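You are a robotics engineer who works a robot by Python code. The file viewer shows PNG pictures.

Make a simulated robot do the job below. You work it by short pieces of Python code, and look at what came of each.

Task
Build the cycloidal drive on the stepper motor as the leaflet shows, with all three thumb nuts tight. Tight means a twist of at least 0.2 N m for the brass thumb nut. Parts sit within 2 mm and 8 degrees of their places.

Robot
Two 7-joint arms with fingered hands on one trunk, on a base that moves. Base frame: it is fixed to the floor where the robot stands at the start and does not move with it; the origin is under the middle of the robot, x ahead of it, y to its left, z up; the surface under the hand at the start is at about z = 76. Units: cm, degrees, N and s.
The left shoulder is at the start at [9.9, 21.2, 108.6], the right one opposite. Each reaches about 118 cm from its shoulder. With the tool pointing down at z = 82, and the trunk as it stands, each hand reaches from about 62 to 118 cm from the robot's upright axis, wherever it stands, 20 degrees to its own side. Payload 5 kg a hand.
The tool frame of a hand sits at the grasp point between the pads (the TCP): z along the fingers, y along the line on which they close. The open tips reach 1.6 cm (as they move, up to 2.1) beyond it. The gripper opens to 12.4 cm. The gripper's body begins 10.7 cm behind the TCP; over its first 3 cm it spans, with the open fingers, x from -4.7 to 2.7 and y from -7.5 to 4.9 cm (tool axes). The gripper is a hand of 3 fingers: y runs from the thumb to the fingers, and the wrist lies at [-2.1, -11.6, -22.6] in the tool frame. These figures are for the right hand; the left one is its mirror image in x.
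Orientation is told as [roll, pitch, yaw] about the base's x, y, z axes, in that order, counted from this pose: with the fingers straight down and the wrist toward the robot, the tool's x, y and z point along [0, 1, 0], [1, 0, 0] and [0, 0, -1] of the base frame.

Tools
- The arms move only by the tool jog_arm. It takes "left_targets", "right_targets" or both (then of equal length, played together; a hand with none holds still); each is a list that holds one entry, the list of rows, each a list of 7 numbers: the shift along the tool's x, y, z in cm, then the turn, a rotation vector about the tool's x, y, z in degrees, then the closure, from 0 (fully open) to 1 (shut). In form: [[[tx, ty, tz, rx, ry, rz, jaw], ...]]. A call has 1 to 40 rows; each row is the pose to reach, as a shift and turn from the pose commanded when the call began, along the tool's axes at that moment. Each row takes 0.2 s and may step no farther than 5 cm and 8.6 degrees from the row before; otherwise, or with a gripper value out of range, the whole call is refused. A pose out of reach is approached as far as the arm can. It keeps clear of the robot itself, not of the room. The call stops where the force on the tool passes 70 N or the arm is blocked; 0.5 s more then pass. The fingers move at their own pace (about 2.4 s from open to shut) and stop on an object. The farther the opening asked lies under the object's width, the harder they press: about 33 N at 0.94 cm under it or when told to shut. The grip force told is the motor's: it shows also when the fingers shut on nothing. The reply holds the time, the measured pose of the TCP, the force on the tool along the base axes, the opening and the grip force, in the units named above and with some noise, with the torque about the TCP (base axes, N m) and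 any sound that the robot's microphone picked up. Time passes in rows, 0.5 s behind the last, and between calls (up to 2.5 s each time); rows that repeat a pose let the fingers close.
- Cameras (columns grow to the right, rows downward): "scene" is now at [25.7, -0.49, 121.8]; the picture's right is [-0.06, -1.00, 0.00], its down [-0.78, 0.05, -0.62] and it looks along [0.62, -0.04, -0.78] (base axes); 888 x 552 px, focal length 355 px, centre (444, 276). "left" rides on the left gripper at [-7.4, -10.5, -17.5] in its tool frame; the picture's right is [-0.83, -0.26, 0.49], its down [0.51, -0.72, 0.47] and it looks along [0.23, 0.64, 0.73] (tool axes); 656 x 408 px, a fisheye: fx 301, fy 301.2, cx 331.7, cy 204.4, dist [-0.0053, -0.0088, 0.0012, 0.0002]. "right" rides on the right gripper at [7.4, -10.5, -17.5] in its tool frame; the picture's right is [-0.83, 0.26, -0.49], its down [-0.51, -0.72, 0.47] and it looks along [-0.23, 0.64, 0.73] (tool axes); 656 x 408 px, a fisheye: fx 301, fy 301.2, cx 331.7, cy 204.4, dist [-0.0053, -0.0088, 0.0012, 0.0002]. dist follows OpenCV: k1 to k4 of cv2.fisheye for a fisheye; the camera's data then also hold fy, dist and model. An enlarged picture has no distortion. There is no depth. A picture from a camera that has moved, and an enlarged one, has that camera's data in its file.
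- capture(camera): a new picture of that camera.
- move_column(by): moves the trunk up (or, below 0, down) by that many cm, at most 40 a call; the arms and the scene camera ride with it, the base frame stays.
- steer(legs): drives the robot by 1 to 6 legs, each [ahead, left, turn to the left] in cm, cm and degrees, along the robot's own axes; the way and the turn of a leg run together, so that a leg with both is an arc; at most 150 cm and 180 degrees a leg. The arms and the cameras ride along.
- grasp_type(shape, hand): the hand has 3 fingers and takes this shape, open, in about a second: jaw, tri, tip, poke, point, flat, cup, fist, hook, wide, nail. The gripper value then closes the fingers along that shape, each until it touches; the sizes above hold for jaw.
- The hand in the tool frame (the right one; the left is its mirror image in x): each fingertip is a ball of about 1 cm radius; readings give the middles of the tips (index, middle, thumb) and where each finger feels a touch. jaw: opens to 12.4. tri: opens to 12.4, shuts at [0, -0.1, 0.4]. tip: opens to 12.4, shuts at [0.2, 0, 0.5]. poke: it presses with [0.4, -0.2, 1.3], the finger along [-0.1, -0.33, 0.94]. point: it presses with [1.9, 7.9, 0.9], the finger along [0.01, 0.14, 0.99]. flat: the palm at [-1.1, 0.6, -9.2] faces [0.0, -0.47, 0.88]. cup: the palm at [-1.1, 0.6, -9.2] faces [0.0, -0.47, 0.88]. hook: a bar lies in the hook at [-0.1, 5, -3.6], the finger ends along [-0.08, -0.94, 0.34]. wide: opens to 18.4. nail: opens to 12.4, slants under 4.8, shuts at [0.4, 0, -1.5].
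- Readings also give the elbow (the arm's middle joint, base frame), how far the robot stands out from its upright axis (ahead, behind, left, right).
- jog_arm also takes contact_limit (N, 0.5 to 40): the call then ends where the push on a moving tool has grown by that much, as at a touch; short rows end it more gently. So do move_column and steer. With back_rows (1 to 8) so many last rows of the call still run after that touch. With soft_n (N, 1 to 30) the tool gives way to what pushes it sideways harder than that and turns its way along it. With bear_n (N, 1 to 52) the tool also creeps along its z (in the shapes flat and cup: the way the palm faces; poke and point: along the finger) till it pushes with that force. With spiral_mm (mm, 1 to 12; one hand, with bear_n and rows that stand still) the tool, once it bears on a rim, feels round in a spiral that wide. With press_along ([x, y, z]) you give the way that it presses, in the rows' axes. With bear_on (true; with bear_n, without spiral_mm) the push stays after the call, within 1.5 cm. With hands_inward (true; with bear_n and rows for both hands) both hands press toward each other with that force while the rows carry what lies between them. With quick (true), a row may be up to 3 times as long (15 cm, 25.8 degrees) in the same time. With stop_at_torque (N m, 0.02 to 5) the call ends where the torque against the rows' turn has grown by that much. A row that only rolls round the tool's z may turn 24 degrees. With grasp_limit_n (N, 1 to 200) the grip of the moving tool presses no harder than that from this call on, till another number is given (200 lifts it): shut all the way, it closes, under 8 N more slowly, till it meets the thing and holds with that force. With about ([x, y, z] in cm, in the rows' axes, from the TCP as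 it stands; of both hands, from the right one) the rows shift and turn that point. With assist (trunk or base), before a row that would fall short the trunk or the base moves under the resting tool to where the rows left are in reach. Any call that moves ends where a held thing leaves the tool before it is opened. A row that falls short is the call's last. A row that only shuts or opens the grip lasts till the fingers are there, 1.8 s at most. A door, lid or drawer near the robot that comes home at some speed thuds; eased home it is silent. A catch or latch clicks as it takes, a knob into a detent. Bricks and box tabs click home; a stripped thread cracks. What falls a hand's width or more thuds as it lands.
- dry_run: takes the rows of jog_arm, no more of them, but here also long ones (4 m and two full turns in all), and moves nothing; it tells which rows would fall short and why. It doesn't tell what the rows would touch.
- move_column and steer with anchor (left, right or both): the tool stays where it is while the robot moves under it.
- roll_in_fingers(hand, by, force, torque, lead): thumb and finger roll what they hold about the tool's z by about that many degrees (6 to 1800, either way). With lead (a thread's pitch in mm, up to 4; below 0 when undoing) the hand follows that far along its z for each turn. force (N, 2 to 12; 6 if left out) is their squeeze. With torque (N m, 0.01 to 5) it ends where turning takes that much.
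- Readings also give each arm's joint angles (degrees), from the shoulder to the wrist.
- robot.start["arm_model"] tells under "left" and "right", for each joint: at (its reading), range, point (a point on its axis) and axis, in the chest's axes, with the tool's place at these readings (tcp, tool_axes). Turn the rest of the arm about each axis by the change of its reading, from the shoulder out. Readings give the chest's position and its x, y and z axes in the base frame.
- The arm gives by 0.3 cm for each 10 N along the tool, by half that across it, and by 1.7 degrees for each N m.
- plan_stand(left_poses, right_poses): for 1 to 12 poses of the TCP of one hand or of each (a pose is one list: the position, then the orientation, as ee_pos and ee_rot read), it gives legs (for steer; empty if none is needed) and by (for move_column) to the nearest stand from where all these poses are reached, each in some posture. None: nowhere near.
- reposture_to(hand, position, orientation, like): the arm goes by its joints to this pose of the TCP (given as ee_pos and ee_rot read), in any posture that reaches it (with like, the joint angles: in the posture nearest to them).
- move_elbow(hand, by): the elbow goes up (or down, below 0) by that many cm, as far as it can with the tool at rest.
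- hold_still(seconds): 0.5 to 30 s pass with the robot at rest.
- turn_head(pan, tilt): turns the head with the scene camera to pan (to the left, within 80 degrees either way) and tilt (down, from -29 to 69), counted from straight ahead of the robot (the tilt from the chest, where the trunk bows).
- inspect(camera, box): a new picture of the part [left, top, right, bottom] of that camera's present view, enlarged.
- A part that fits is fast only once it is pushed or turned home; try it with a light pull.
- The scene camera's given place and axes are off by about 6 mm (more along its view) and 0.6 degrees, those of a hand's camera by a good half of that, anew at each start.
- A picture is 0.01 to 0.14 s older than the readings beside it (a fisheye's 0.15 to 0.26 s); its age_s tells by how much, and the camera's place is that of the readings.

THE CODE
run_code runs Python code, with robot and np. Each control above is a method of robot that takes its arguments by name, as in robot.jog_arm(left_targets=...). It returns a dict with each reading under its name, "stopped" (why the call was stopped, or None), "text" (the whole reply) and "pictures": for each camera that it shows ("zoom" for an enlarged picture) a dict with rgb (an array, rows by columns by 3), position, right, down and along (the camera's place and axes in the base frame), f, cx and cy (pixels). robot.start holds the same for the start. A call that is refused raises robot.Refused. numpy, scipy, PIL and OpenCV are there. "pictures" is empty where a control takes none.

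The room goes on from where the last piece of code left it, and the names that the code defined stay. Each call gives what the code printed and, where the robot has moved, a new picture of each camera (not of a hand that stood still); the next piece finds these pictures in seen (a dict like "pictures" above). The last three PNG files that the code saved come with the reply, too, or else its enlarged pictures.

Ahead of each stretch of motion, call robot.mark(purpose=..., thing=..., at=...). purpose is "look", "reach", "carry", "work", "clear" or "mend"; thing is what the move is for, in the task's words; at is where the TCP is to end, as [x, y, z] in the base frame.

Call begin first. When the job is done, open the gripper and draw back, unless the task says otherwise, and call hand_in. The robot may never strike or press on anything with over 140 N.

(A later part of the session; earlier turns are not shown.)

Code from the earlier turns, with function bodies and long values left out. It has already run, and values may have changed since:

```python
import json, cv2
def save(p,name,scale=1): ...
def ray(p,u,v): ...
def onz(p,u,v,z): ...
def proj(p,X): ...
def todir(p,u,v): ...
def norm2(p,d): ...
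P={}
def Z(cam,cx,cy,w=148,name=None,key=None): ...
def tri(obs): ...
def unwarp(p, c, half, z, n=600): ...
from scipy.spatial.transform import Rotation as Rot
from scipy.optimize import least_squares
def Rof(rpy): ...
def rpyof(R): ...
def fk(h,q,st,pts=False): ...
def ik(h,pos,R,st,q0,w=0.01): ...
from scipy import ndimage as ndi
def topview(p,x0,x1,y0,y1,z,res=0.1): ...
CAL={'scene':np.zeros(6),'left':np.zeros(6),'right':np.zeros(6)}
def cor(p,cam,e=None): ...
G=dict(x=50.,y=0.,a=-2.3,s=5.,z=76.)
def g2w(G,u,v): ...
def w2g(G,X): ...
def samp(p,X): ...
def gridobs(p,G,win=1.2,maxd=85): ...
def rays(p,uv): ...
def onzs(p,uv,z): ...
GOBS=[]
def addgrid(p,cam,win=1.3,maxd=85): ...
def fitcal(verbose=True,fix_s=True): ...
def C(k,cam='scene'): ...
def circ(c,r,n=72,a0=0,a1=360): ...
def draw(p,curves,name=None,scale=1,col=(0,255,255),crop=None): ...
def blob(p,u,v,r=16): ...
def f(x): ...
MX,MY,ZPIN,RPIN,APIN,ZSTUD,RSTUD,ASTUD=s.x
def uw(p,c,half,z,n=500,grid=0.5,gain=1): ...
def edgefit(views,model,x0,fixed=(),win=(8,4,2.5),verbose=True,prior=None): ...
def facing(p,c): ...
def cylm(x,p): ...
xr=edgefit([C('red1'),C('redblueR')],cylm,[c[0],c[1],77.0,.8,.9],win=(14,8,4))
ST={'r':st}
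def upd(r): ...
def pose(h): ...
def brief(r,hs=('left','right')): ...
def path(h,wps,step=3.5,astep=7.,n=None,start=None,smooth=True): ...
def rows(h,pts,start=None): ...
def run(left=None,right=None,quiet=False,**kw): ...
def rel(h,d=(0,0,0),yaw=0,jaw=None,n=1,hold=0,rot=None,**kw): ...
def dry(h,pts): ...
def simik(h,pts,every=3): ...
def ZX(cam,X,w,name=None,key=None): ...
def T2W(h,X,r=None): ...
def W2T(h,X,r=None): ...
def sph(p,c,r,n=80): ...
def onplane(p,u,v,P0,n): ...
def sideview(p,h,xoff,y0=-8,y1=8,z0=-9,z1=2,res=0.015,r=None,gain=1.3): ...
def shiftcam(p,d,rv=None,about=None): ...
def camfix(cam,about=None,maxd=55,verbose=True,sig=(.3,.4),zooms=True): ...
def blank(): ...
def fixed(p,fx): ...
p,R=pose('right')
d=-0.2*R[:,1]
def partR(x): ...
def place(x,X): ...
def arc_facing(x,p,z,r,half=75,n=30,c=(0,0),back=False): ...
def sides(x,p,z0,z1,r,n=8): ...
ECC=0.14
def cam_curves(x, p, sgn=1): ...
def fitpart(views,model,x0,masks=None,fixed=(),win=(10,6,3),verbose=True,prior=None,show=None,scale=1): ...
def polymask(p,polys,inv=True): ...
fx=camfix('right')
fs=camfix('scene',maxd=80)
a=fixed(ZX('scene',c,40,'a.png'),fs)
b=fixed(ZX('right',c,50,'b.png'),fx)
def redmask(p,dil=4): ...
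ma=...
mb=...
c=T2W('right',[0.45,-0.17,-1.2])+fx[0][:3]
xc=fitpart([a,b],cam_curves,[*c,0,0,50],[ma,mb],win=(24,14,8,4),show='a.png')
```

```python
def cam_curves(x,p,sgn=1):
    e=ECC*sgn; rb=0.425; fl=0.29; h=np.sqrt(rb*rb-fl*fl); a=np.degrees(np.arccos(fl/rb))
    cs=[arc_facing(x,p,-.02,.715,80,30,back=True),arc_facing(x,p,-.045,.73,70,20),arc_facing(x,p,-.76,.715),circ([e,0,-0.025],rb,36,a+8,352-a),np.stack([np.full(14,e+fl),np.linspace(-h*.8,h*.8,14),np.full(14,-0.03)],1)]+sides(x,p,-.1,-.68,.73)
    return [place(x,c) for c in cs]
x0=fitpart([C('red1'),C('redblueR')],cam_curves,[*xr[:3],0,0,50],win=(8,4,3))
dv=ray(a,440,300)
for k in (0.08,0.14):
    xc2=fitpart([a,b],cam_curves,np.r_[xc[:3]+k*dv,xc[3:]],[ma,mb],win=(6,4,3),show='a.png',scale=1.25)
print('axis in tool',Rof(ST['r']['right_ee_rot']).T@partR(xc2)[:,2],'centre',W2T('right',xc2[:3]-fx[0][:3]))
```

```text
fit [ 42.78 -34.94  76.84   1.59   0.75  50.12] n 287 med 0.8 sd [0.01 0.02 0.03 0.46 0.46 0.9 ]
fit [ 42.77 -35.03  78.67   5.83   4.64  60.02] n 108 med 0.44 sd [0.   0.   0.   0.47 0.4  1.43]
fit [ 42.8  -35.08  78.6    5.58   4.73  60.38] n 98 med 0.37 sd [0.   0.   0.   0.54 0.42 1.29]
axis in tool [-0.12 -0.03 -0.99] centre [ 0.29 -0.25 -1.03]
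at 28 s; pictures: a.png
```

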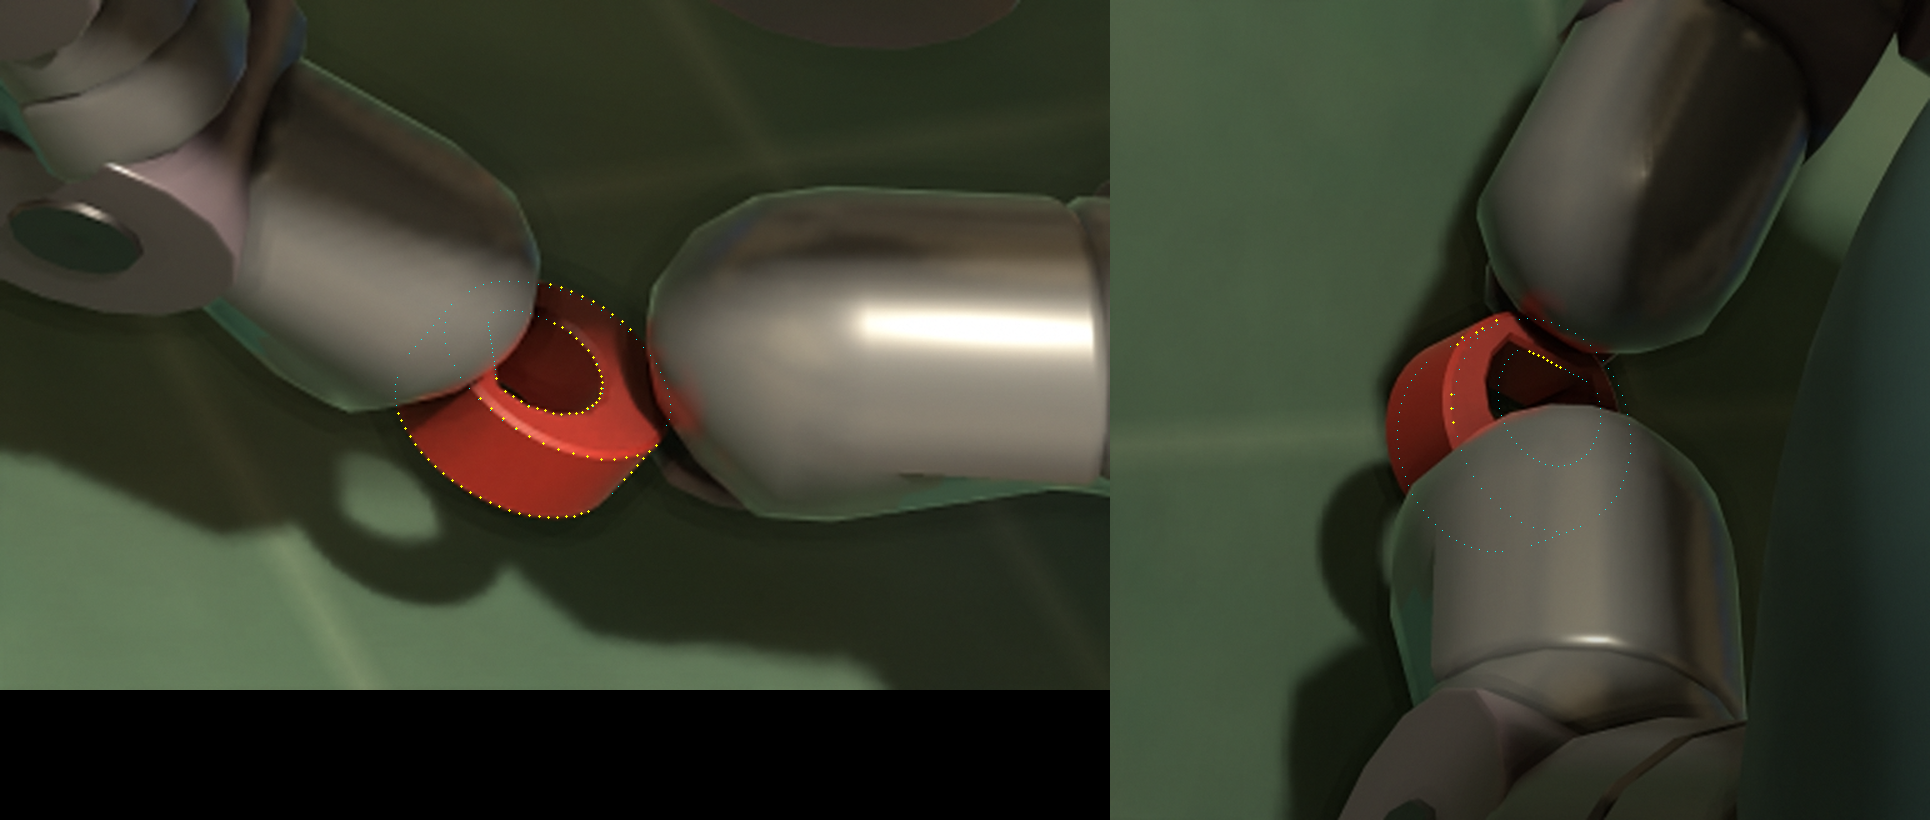

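```python
def gridfit(ps,about,maxd=55,sig=(.3,.4),verbose=True,tag=''):
    O=[gridobs(p,G,0.9,maxd) for p in ps]
    def f(x,parts=False):
        res=[]
        for p,o in zip(ps,O):
            if not len(o): continue
            q=shiftcam(p,x[:3],x[3:],about); X=onzs(q,o[:,:2],G['z']); uv=w2g(G,X); dist=np.linalg.norm(X-q['position'],axis=1)
            res.append((np.where(o[:,2]==0,uv[:,0],uv[:,1])-o[:,3]*5)/(dist*0.001))
        if parts: return res
        return np.r_[np.concatenate(res),x[:3]/sig[0],x[3:]/sig[1]]
    s=least_squares(f,np.zeros(6),loss='soft_l1',f_scale=1.5)
    if verbose: print(tag,'fix',s.x.round(3),'n',len(s.fun)-6,'med',np.median(np.abs(s.fun)).round(2),'sd',np.sqrt(np.diag(np.linalg.inv(s.jac.T@s.jac))).round(3))
    return s.x,about,O,f(s.x,True)
ab=pose('right')[0]
full=cor(robot.capture(camera='right')['pictures']['right'],'right')
zs=[cor(Z('right',cx,cy,200),'right') for cx,cy in ((250,100),(270,290),(330,200),(430,120),(430,330))]
g1=gridfit([full],ab,tag='full'); g2=gridfit(zs,ab,tag='zoom')
fullS=cor(robot.capture(camera='scene')['pictures']['scene'],'scene')
zS=[cor(Z('scene',cx,cy,300),'scene') for cx,cy in ((330,330),(600,330),(450,200))]
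g3=gridfit([fullS],ab,80,tag='Sfull'); g4=gridfit(zS,ab,80,tag='Szoom')
# residual per grid line in the scene zooms
o=np.concatenate([x for x in g4[2] if len(x)]); res=np.concatenate(g4[3])
for ax in (0,1): print([(int(k),round(float(np.median(res[(o[:,2]==ax)&(o[:,3]==k)])),1)) for k in np.unique(o[o[:,2]==ax,3])])
o=np.concatenate([x for x in g2[2] if len(x)]); res=np.concatenate(g2[3])
for ax in (0,1): print([(int(k),round(float(np.median(res[(o[:,2]==ax)&(o[:,3]==k)])),1)) for k in np.unique(o[o[:,2]==ax,3])])
blank()
```

```text
full fix [-0.07  0.   -0.39  0.03  0.02 -0.1 ] n 44 med 1.09 sd [0.02 0.02 0.03 0.04 0.1  0.04]
zoom fix [-0.1   0.01 -0.36 -0.03  0.   -0.11] n 60 med 1.07 sd [0.01 0.02 0.02 0.03 0.07 0.04]
Sfull fix [-0.01  0.01  0.02 -0.01  0.02 -0.  ] n 208 med 0.81 sd [0.02 0.01 0.02 0.03 0.04 0.02]
Szoom fix [-0.01  0.01  0.01  0.    0.01 -0.  ] n 195 med 0.82 sd [0.02 0.02 0.04 0.04 0.04 0.03]
[(-2, -0.9), (-1, 1.2), (0, -0.8), (1, 1.0), (2, -0.8), (3, 0.9), (4, -0.8), (5, 0.7), (6, -0.8), (7, 0.6)]
[(-7, 0.9), (-6, -0.6), (-5, 0.9), (-4, -0.7), (-3, 0.8), (-2, -0.8), (-1, 0.9), (0, -0.9), (1, 0.9), (2, -0.8), (3, 0.9), (4, -0.9), (5, 1.0)]
[(-2, -0.7), (-1, 2.0), (0, -0.6), (1, 2.9), (2, -0.6)]
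[(-11, 2.3), (-10, -1.0), (-9, 1.7), (-7, 2.0), (-6, -2.6), (-5, 1.4), (-4, -1.8), (-3, 1.6), (-2, -1.0), (-1, 1.9), (0, -0.4)]
at 28 s; pictures: z.png
```

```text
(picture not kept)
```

```python
G['d']=0.048
def gres(g,q,o):
    X=onzs(q,o[:,:2],g['z']); uv=w2g(g,X); dist=np.linalg.norm(X-q['position'],axis=1)
    return (np.where(o[:,2]==0,uv[:,0],uv[:,1])-o[:,3]*g['s']+g['d']*(1-2*(o[:,3]%2)))/(dist*0.0004)
def fitscene():
    def unpack(x): return dict(x=x[0],y=x[1],a=x[2],s=5.,z=x[3],d=x[4]),x[5:11]
    def f(x):
        g,c=unpack(x); res=[gres(g,cor(p,cam,c),o) for cam,p,o in GOBS if cam=='scene']
        return np.r_[np.concatenate(res),(x[:4]-x0[:4])/[.01,.01,.02,.005]]
    x0=np.r_[G['x'],G['y'],G['a'],G['z'],G['d'],CAL['scene']]
    s=least_squares(f,x0,loss='soft_l1',f_scale=1.5); g,c=unpack(s.x); G.update(g); CAL['scene']=c
    print(G,c,np.median(np.abs(s.fun)))
fitscene()
def gridfit(ps,about,maxd=55,sig=(.3,.4),verbose=True,tag=''):
    O=[gridobs(p,G,0.9,maxd) for p in ps]
    def f(x):
        res=[gres(G,shiftcam(p,x[:3],x[3:],about),o) for p,o in zip(ps,O) if len(o)]
        return np.r_[np.concatenate(res),x[:3]/sig[0],x[3:]/sig[1]]
    s=least_squares(f,np.zeros(6),loss='soft_l1',f_scale=1.)
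    if verbose: print(tag,'fix',s.x.round(3),'n',len(s.fun)-6,'med',np.median(np.abs(s.fun)).round(2),'sd',np.sqrt(np.diag(np.linalg.inv(s.jac.T@s.jac))).round(3))
    return s.x,about
g1=gridfit([full],ab,tag='full'); g2=gridfit(zs,ab,tag='zoom')
def camfix(cam,about=None,maxd=None,verbose=True):
    if cam=='scene':
        ps=[cor(Z(cam,cx,cy,330),cam) for cx,cy in ((280,330),(600,330),(450,200))]; maxd=maxd or 85
        if about is None: about=np.array([MX,MY,83.])
    else:
        cs=((250,100),(250,290),(330,200),(430,120),(430,330),(130,200))
        if cam=='left': cs=[(656-x,y) for x,y in cs]
        ps=[cor(Z(cam,cx,cy,200),cam) for cx,cy in cs]; maxd=maxd or 60
        if about is None: about=pose(cam)[0]
    return gridfit(ps,about,maxd,verbose=verbose,tag=cam)
fx=camfix('right'); fs=camfix('scene')
c=T2W('right',[0.45,-0.17,-0.9])
a=fixed(ZX('scene',c,40),fs); b=fixed(ZX('right',c,50),fx)
def finger_free(p,polys): return redmask(p)&polymask(p,polys)
ma=finger_free(a,[[(436,200),(436,250),(415,285),(385,312),(320,330),(300,200)],[(512,230),(514,300),(530,345),(600,400),(600,230)]])
mb=finger_free(b,[[(300,200),(330,260),(375,287),(420,290),(420,200)],[(225,400),(270,355),(330,320),(410,320),(410,420)]])
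xc2=fitpart([a,b],cam_curves,xc2,[ma,mb],win=(14,10,6,4,3),show='a.png',scale=1.25)
```

```text
{'x': np.float64(52.29634116142427), 'y': np.float64(0.15660517739723032), 'a': np.float64(-3.394486940603837), 's': 5.0, 'z': np.float64(76.09270568141888), 'd': np.float64(0.0532267733082923)} [-0.34  0.12  0.41  0.3  -0.05  0.48] 0.3316962919779868
full fix [-0.1   0.03 -0.38 -0.02 -0.04 -0.17] n 44 med 0.38 sd [0.01 0.01 0.01 0.01 0.04 0.02]
zoom fix [-0.13  0.04 -0.36 -0.08 -0.04 -0.19] n 61 med 0.2 sd [0.   0.   0.01 0.01 0.02 0.01]
right fix [-0.13  0.04 -0.36 -0.08 -0.06 -0.19] n 64 med 0.19 sd [0.   0.01 0.01 0.01 0.01 0.01]
scene fix [-0.01  0.01  0.01  0.01 -0.    0.01] n 235 med 0.07 sd [0.01 0.   0.01 0.01 0.01 0.01]
fit [ 42.77 -34.99  78.7    5.65   4.64  60.64] n 96 med 0.36 sd [0.   0.   0.   0.48 0.39 1.48]
at 28 s; pictures: a.png
```

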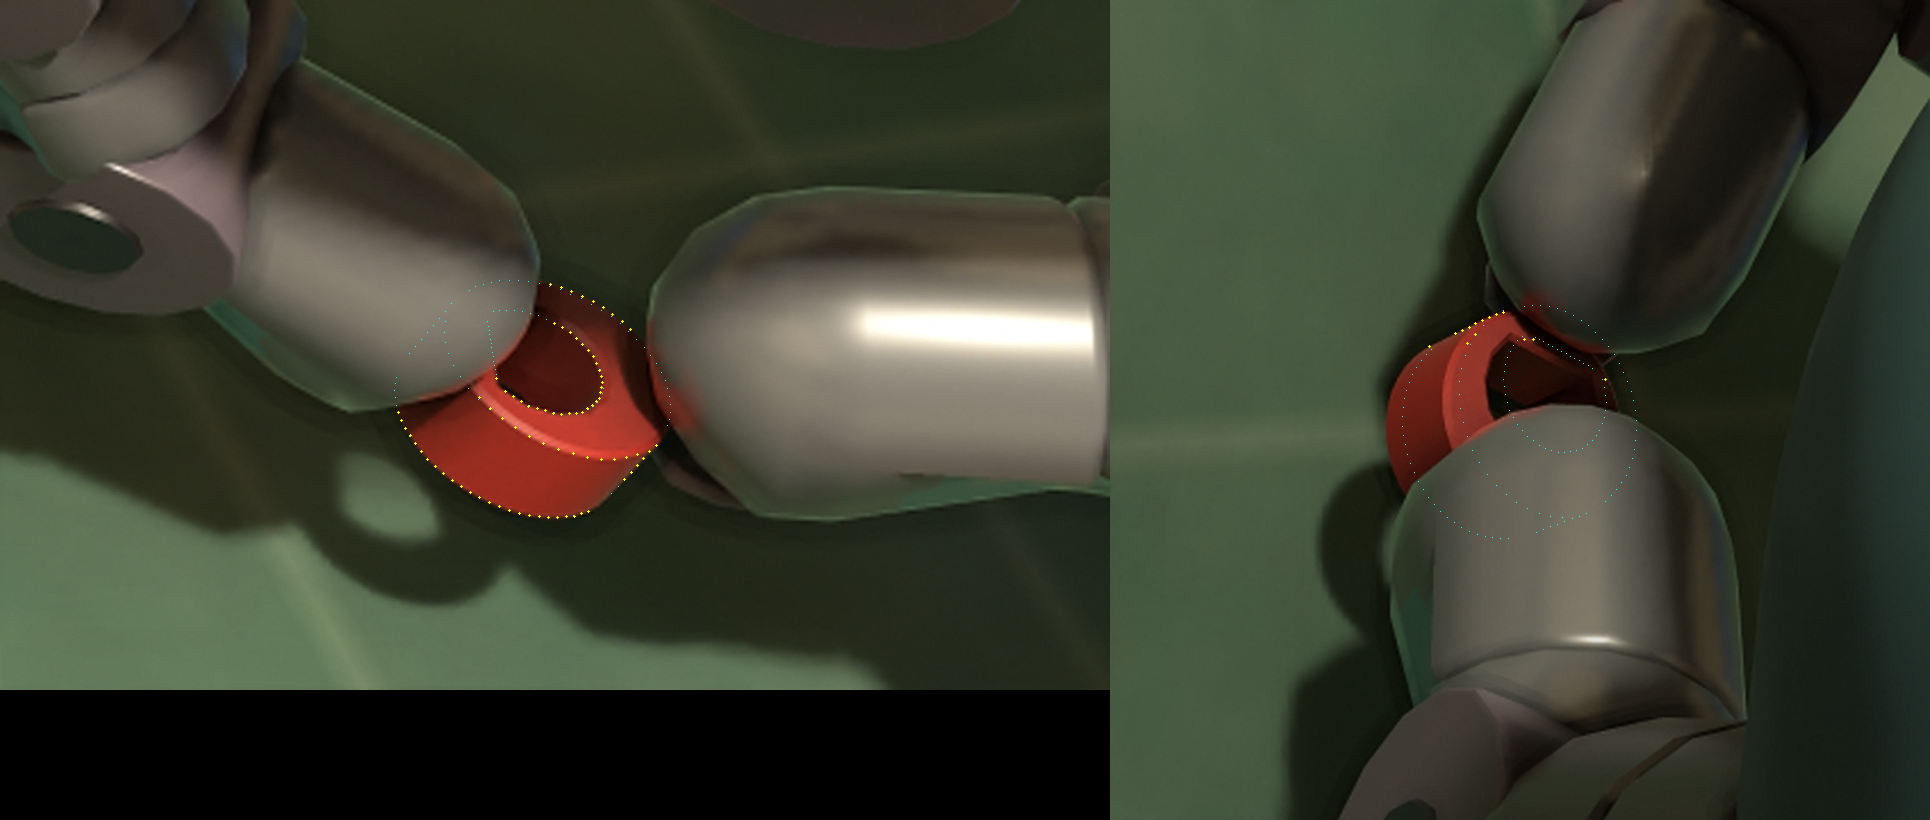

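```python
cb=np.array([41.80,-43.37,76.85])
for w in (200,100,50):
    p=fixed(ZX('right',cb,w),fx)
    k=p['f']/1000
    x=fitpart([p],lambda x,p:[circ(x[:3],x[3],80)],[*cb,1.16],fixed=(2,),win=(8*k,4*k,3),verbose=False); print('right',w,p['f'],p['cx'],p['cy'],x.round(3))
draw(p,[circ(x[:3],x[3],200)],'a.png')
for k in ('blue1','redblueR'):
    x=fitpart([C(k)],lambda x,p:[circ(x[:3],x[3],80)],[*cb,1.16],fixed=(2,),win=(10,6,3),verbose=False); print(k,x.round(3))
cn=np.array([53.15,-6.0,77.1])
for cam,f_,ws in (('scene',fs,(200,100,40)),('right',fx,(100,50,30))):
    for w in ws:
        p=fixed(ZX(cam,cn,w),f_); im=p['rgb'].astype(float); m=(im[...,0]>1.15*im[...,1])&(im[...,1]>2*im[...,2])&(im[...,0]>100)
        lab,n=ndi.label(ndi.binary_fill_holes(ndi.binary_opening(m,iterations=2))); uv=proj(p,cn)[0]; yy,xx=np.nonzero(lab==lab[int(uv[1]),int(uv[0])])
        X=onzs(p,np.stack([xx+.5,yy+.5],1),77.1); print(cam,w,(X.max(0)+X.min(0)).round(3)/2,(X.max(0)-X.min(0)).round(3))
save(p,'b.png')
```

```text
right 200 786.4 326.6 -112.4 [ 41.79 -43.44  76.85   1.17]
right 100 1635.1 325.7 -755.9 [ 41.79 -43.44  76.85   1.17]
right 50 2447.2 325.1 -1301.2 [ 41.79 -43.44  76.85   1.17]
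blue1 [ 41.81 -43.43  76.85   1.17]
redblueR [ 41.78 -43.42  76.85   1.17]
scene 200 [53.31 -6.18 77.1 ] [2.77 2.78 0.  ]
scene 100 [53.31 -6.18 77.1 ] [2.8  2.78 0.  ]
scene 40 [53.31 -6.18 77.1 ] [2.8  2.79 0.  ]
right 100 [53.48 -5.64 77.1 ] [2.79 2.82 0.  ]
right 50 [53.48 -5.63 77.1 ] [2.79 2.83 0.  ]
right 30 [53.47 -5.64 77.1 ] [2.79 2.84 0.  ]
at 28 s; pictures: a.png, b.png
```

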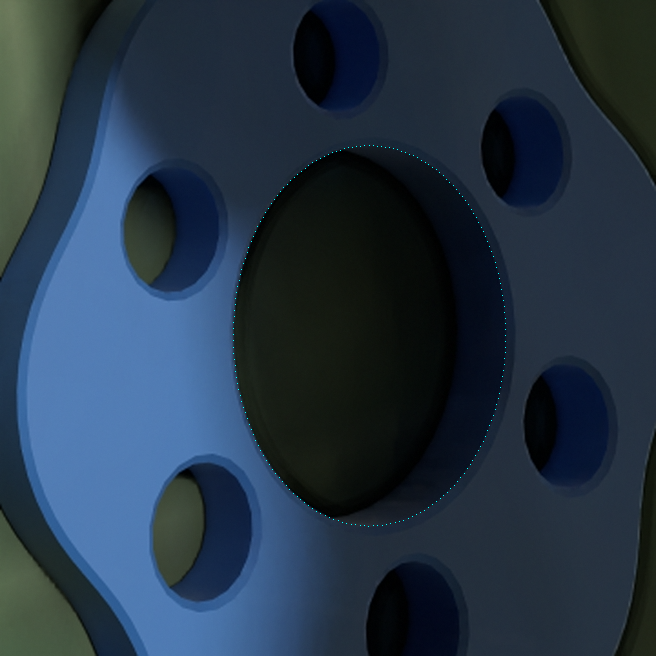

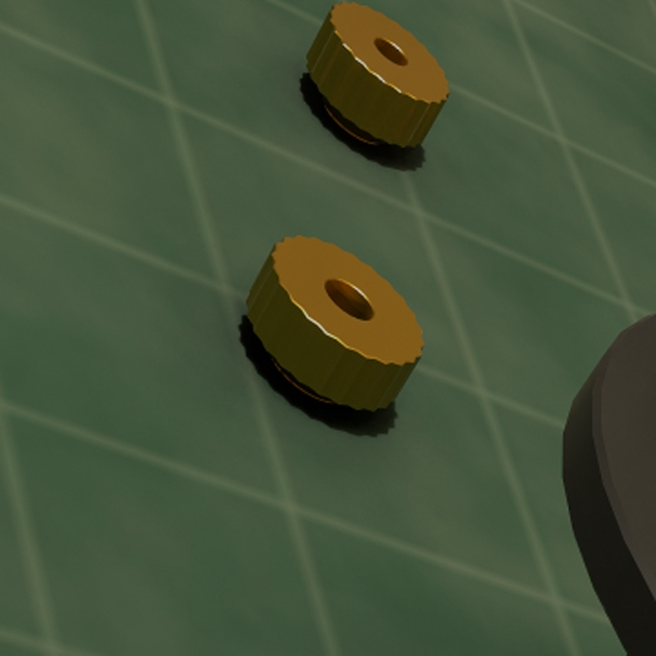

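```python
def shaft_curves(x,p):
    # x: cx,cy,ztop,0,0,yaw, r_top, flat_top
    r,fl=x[6],x[7]; a=np.degrees(np.arccos(fl/r)); h=np.sqrt(r*r-fl*fl)
    return [place(x,circ([0,0,0],r,30,a+8,352-a)),place(x,np.stack([np.full(12,fl),np.linspace(-h*.8,h*.8,12),np.zeros(12)],1))]
xs=fitpart([C('shaft1')],shaft_curves,[MX,MY,84.12,0,0,87,.3,.19],fixed=(0,1,3,4),win=(8,5,3),show='a.png')
xs2=fitpart([C('shaft1'),C('motorR6')],shaft_curves,xs,fixed=(3,4),win=(3,2))
ZSH=xs[2]; AFLAT=86.7
p,R=pose('right')
xc=np.r_[xc2[:5],57.]
Rp=partR(xc); Rdes=Rot.from_euler('z',AFLAT,degrees=True).as_matrix()@Rp.T@R
bore_bot_T=W2T('right',place(xc,[[ECC,0,-0.8]])[0]+[0.05,0,0.15]); print(bore_bot_T,rpyof(Rdes))
tgt=np.array([MX,MY,ZSH+0.9])-Rdes@bore_bot_T; print(tgt)
pts=path('right',[([44.5,-33,85],None),([50,-25.5,88.5],Rdes),(tgt+[0,0,3],Rdes),(tgt,Rdes)],step=2.5)
pts+= [pts[-1]]*2
dry('right',pts); q=simik('right',pts,4)
```

```text
code35:4: RuntimeWarning: invalid value encountered in arccos
  r,fl=x[6],x[7]; a=np.degrees(np.arccos(fl/r)); h=np.sqrt(r*r-fl*fl)
code35:4: RuntimeWarning: invalid value encountered in sqrt
  r,fl=x[6],x[7]; a=np.degrees(np.arccos(fl/r)); h=np.sqrt(r*r-fl*fl)
fit [ 56.32 -18.12  84.16   0.     0.    86.43   0.35   0.26] n 41 med 0.32 sd [0.01 1.27 0.   0.  ]
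fit [ 56.32 -18.12  84.16   0.     0.    86.49   0.35   0.26] n 73 med 0.32 sd [0.03 0.02 0.03 1.17 0.   0.01]
[ 0.51 -0.04 -0.12] [-7.14  2.11 84.96]
[ 56.84 -18.14  85.  ]
every row is in reach
right fingertips at the last pose, as now bent (base frame): [[56.2, -17.1, 86.2], [57.2, -18.4, 91.9], [56.2, -19.9, 86.5]]
0 [ 43.46 -34.74  79.03] [ 18.  47.  31. 140.  84. -91. -26.] 0.0 elbow [  3.16 -57.58  78.  ]
4 [ 45.98 -30.98  85.94] [ 33.  57.  22. 140.  92. -91. -21.] 0.0 elbow [ 11.65 -62.09  83.51]
8 [ 50.87 -24.57  88.44] [ 60.  55.  -5. 135.  95. -95. -31.] 0.0 elbow [ 24.29 -60.3   84.83]
12 [ 56.84 -18.14  87.54] [ 72.  46. -18. 129.  86. -97. -28.] 0.0 elbow [ 32.49 -54.61  82.68]
16 [ 56.84 -18.14  85.  ] [ 69.  46. -18. 129.  84. -95. -30.] 0.0 elbow [ 30.95 -54.78  81.63]
at 28 s; pictures: scene, a.png
```

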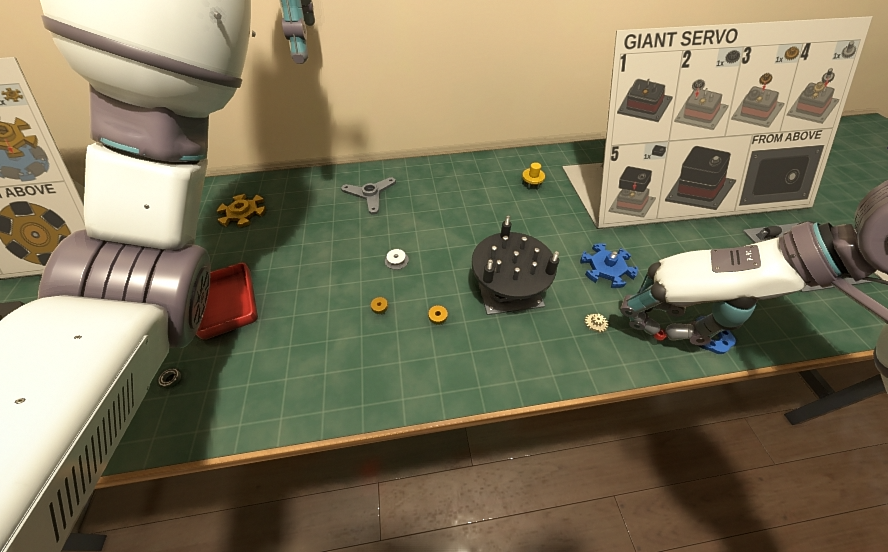

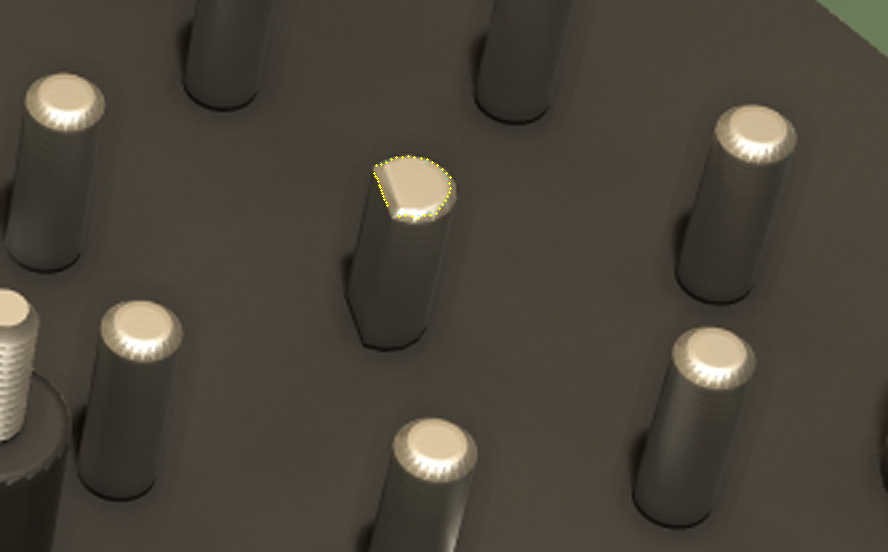

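```python
r=upd(robot.move_elbow(hand='right',by=22)); brief(r,['right'])
pts=path('right',[([44.5,-33,85],None),([50,-25.5,88.5],Rdes),(tgt+[0,0,3],Rdes),(tgt,Rdes)],step=2.5)
pts+= [pts[-1]]*2
q=simik('right',pts,4)
r=run(right=pts)
fx=camfix('right'); fs=camfix('scene')
c=T2W('right',[0.45,-0.17,-0.7])
a=fixed(ZX('scene',c,50,'a.png'),fs); b=fixed(ZX('right',c,60,'b.png'),fx)
```

```text
t 30.1 stopped: None
right pos [43.35, -35.11, 77.83] rot [0.0, 0.1, 55.4] F [-0.7, -0.2, 0.3] T [-0.03, 0.01, 0.01] w 0.56 g 5.3
   tips [[0.62, 1.22, -1.45], [-1.18, -0.27, -6.92], [0.34, -1.67, -1.54]] q [-21.2, 70.1, 50.0, 139.5, 91.9, -58.5, -26.4] elbow [-0.45, -66.76, 99.47]
   right_touch : [[0.47, 0.52, -0.69], None, [0.41, -0.9, -0.61]]
0 [ 43.53 -34.79  78.93] [-21.  71.  51. 140.  93. -59. -25.] 0.0 elbow [  0.27 -67.43  99.69]
4 [ 45.95 -31.02  85.92] [-16.  81.  55. 140. 100. -61. -24.] 0.0 elbow [  7.21 -68.95 104.07]
8 [ 50.84 -24.6   88.44] [-17.  99.  55. 135. 111. -55. -40.] 0.0 elbow [ 19.47 -68.02 113.34]
12 [ 56.84 -18.14  87.55] [-22. 114.  56. 129. 111. -46. -36.] 0.0 elbow [ 29.42 -63.91 118.58]
16 [ 56.84 -18.14  85.  ] [-24. 114.  55. 129. 108. -43. -36.] 0.0 elbow [ 29.94 -63.81 117.9 ]
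t 33.6 stopped: None
right pos [56.73, -18.44, 84.89] rot [-7.0, 2.2, 84.5] F [-0.5, 0.6, -0.3] T [0.0, -0.01, 0.0] w 0.56 g 5.1
   tips [[0.62, 1.22, -1.45], [-1.18, -0.27, -6.92], [0.34, -1.67, -1.54]] q [-21.8, 113.7, 52.4, 129.5, 108.6, -42.6, -35.8] elbow [29.7, -63.6, 118.06]
   left_mean force : [-0.64, -0.27, -0.2]
   right_mean force : [-0.34, 0.14, -0.43]
   right_touch : [[0.49, 0.49, -0.72], None, [0.42, -0.96, -0.61]]
   right joints allow a turn about the tool's z of : [50.0, -170.0]
right fix [-0.14 -0.09 -0.01 -0.18 -0.04 -0.11] n 128 med 0.19 sd [0.   0.   0.01 0.01 0.01 0.01]
scene fix [-0.   -0.01  0.    0.01  0.01  0.  ] n 225 med 0.09 sd [0.   0.   0.01 0.01 0.01 0.01]
at 34 s; pictures: scene, right, a.png, b.png
```

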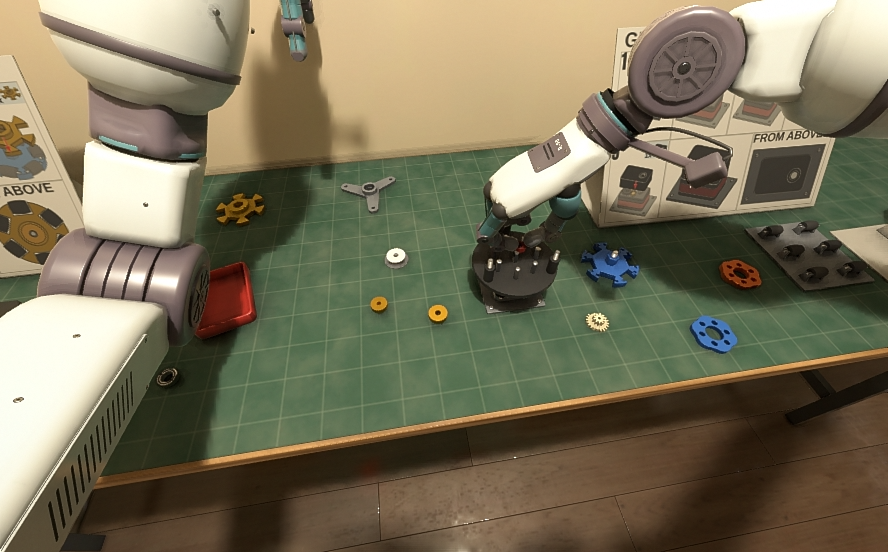

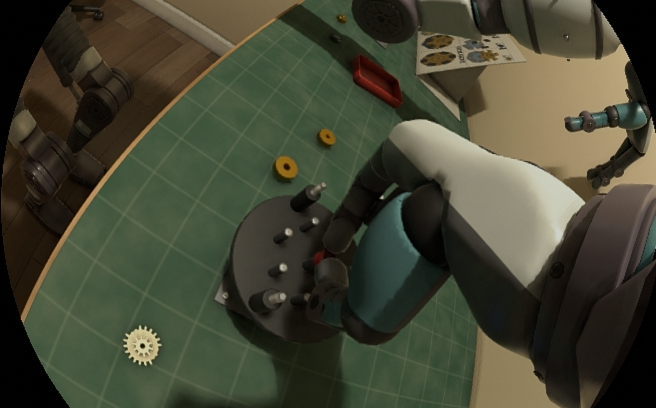

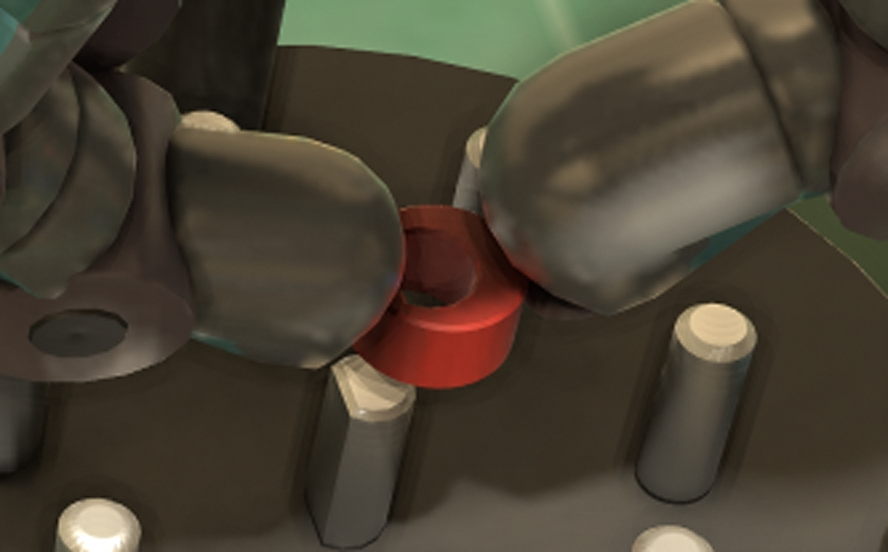

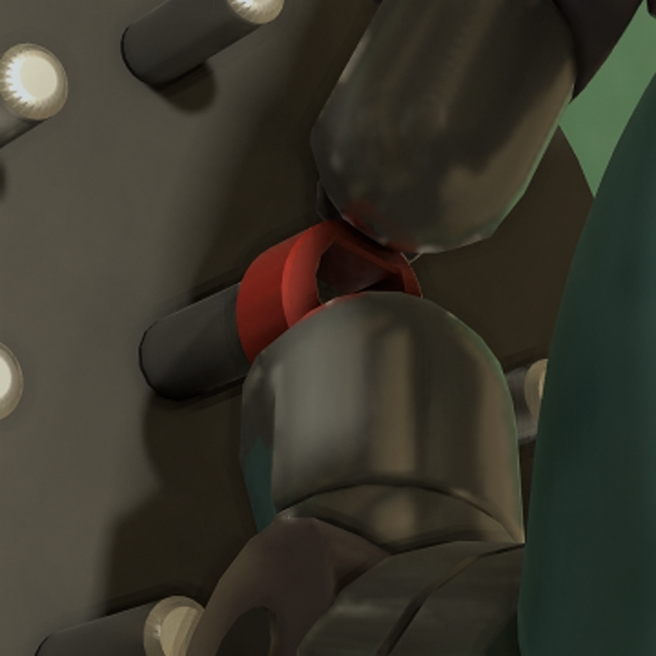

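```python
Z('right',341,25,70,None,'nutD_r'); P['nutD_r']=fixed(cor(P['nutD_r'],'right'),fx)
def fingermask(p,h,off=(0,0,0),rad=(0.86,1.03),slope=0.28,shift=0.05):
    t=np.array(ST['r'][h+'_fingertips'],float); m=np.zeros(p['rgb'].shape[:2],np.uint8)
    for i,s,r_ in ((0,1,rad[0]),(2,-1,rad[1])):
        pts=[]
        for L in (shift,1.2,2.5):
            c=T2W(h,t[i]+[0,s*L*np.sqrt(1-slope**2),-L*slope])+np.array(off); pts.append(proj(p,sph(p,c,r_,40)))
        cv2.fillConvexPoly(m,cv2.convexHull(np.int32(np.concatenate(pts))),1)
    return m==0
ma=redmask(a)&fingermask(a,'right'); mb=redmask(b)&fingermask(b,'right')
c=T2W('right',[0.47,-0.2,-1.05])
c=onz(a,450,268,c[2]); print(c)
xc=fitpart([a,b],cam_curves,[*c,0,0,87],[ma,mb],win=(16,10,6,4,3),show='a.png',scale=1.25)
print('bore bottom - shaft top',place(xc,[[ECC,0,-0.8]])[0]-[MX,MY,ZSH],'in tool',W2T('right',xc[:3]))
cs=[circ([MX,MY,ZSH-.1],.4,60),circ([MX,MY,82.3],.4,60)]+[circ([MX+RPIN*np.cos(np.radians(APIN+i*360/7)),MY+RPIN*np.sin(np.radians(APIN+i*360/7)),ZPIN],.22,40) for i in range(7)]
save(np.hstack([np.pad(draw(a,cs),((0,104),(0,0),(0,0))),draw(b,cs)]),'b.png',1.25)
```

```text
[ 56.   -18.48  85.88]
fit [ 56.09 -18.46  85.82   0.07   0.44  90.84] n 154 med 0.31 sd [0.   0.   0.   0.37 0.22 0.85]
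bore bottom - shaft top [-0.23 -0.19  0.86] in tool [ 0.51 -0.12 -1.  ]
at 34 s; pictures: a.png, b.png
```

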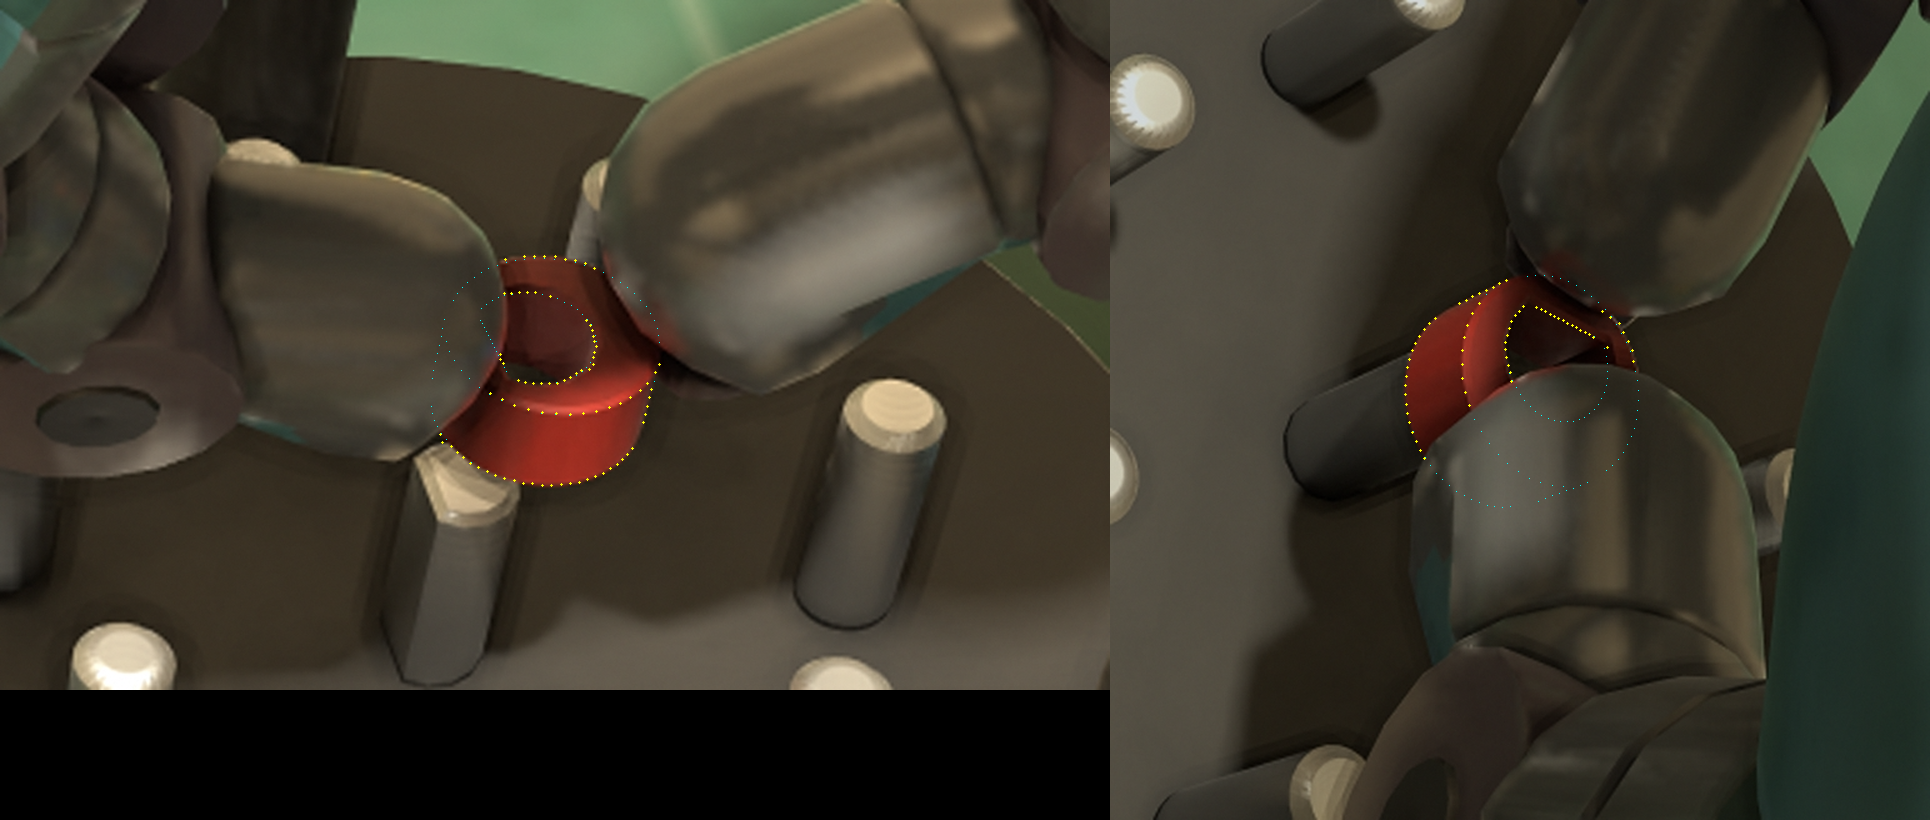

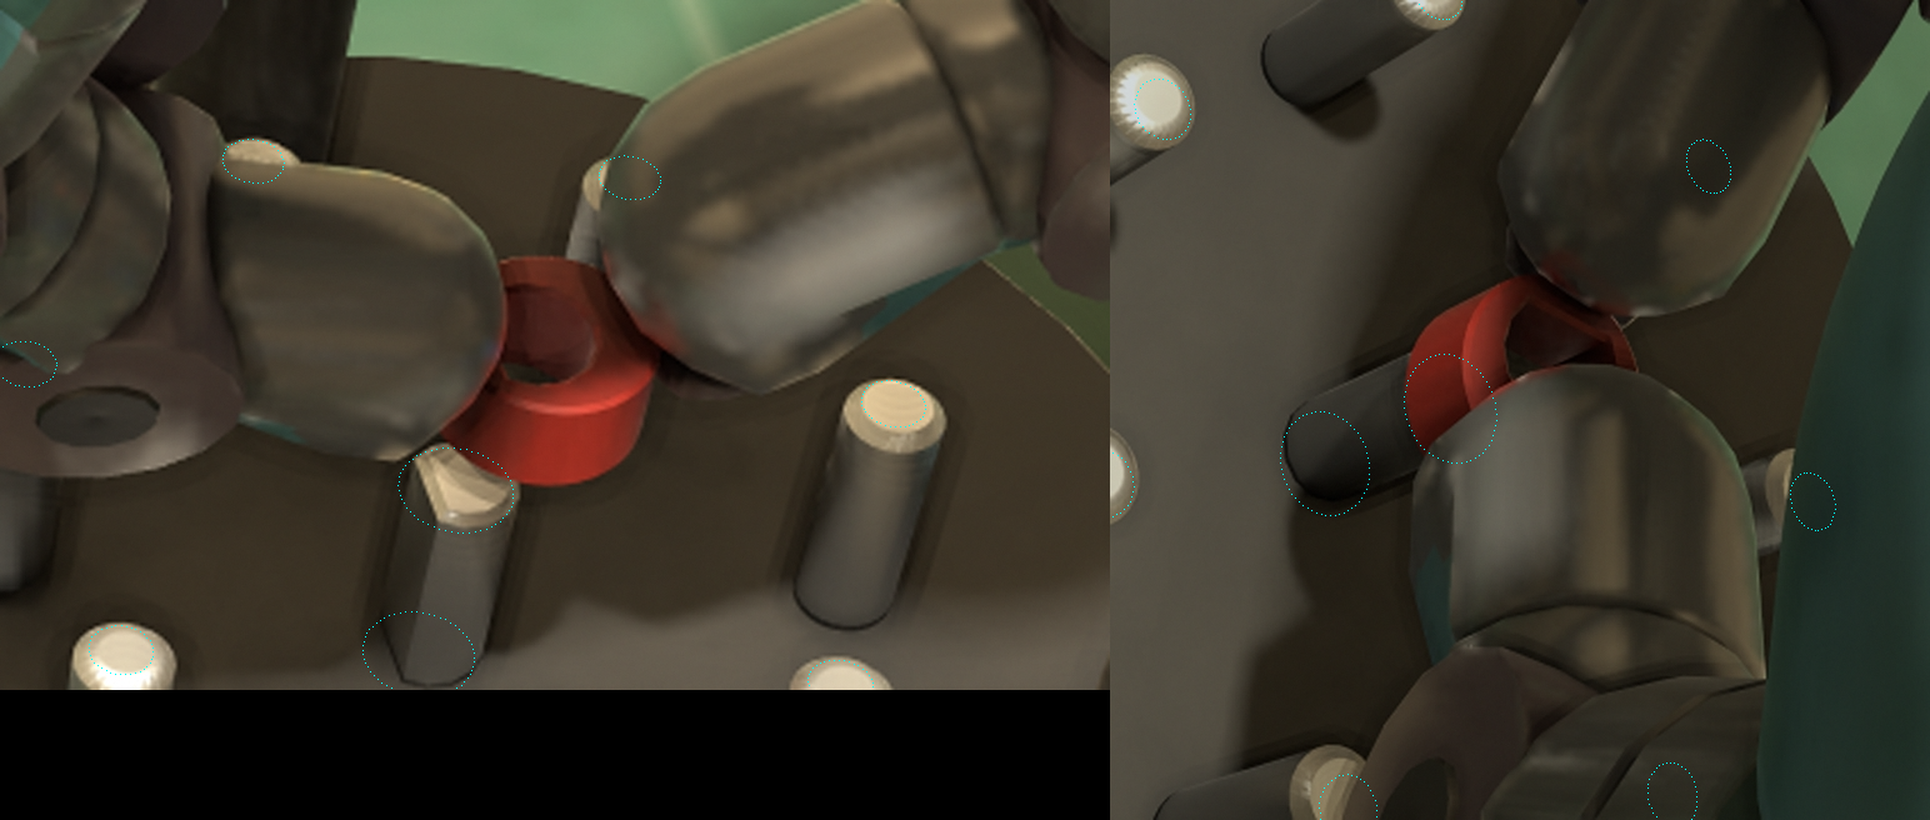

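```python
b3=fixed(ZX('right',[55,-18.5,84.4],110),fx); a3=fixed(ZX('scene',[MX,MY,84.4],100),fs)
def pinxy(x,i): return [x[0]+x[3]*np.cos(np.radians(x[4]+i*360/7)),x[1]+x[3]*np.sin(np.radians(x[4]+i*360/7))]
def cen(p,X,r=0.21):
    uv=proj(p,X)[0]; rr=int(0.36*p['f']/np.linalg.norm(X-p['position']))
    return blob(p,uv[0],uv[1],rr)
x0=[MX,MY,ZPIN,RPIN,APIN]
obs=[]
for p,idx in ((C('motor1'),range(7)),(C('motorR6'),range(7)),(b3,(2,3,4))):
    for i in idx:
        u,v,n=cen(p,np.array([*pinxy(x0,i),ZPIN])); obs.append((p,i,u,v))
s=least_squares(lambda x:np.concatenate([proj(p,[*pinxy(x,i),x[2]])[0]-[u,v] for p,i,u,v in obs]),x0,loss='soft_l1'); print(s.x.round(3),s.fun.round(1))
MX,MY,ZPIN,RPIN,APIN=s.x
xs=fitpart([C('shaft1')],shaft_curves,[MX,MY,84.12,0,0,87,.33,.25],fixed=(0,1,3,4),win=(8,5,3))
def shaft_side(x,p):
    # x: cx,cy,zplate,r
    a=facing(p,[x[0],x[1],x[2]]); return [circ([x[0],x[1],x[2]],x[3],20,max(a-70,140),a+70 if a>0 else a+430)]
def pinbase(x,p):
    out=[]
    for i in range(7):
        c=[*pinxy([MX,MY,0,RPIN,APIN],i),x[0]]; a=facing(p,c); out.append(circ(c,x[1],14,a-70,a+70))
    return out
xb=fitpart([C('motor1'),C('shaft1')],pinbase,[82.3,.33],win=(6,4,3))
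ZPL=xb[0]
cs=[circ([MX,MY,xs[2]-.08],.39,60),circ([MX,MY,ZPL],.39,60)]+[circ([*pinxy(s.x,i),ZPIN],.21,40) for i in range(7)]+[circ([*pinxy(s.x,i),ZPL],xb[1],40) for i in range(7)]
save(np.hstack([np.pad(draw(a,cs),((0,104),(0,0),(0,0))),draw(b,cs)]),'b.png',1.25)
print('bore bottom - shaft top',place(xc,[[ECC,0,-0.8]])[0]-[MX,MY,xs[2]])
```

```text
[ 56.22 -18.1   84.51   3.1    9.49] [ 0.1  0.3  0.1  0.4  0.1  0.7  0.4  0.3  0.5  0.6  0.8  0.4  0.4  0.3 -0.5  0.3  0.   0.1 -0.3  0.1  0.2 -0.1  0.5 -0.1  0.   0.2 -0.1  0.2  0.9 -0.1  0.9
  0.   0.8  0.1]
fit [ 56.22 -18.1   84.27   0.     0.    86.68   0.35   0.28] n 33 med 0.3 sd [0.01 1.59 0.   0.  ]
fit [82.49  0.35] n 181 med 0.24 sd [0.01 0.01]
bore bottom - shaft top [-0.13 -0.22  0.76]
at 34 s; pictures: b.png
```

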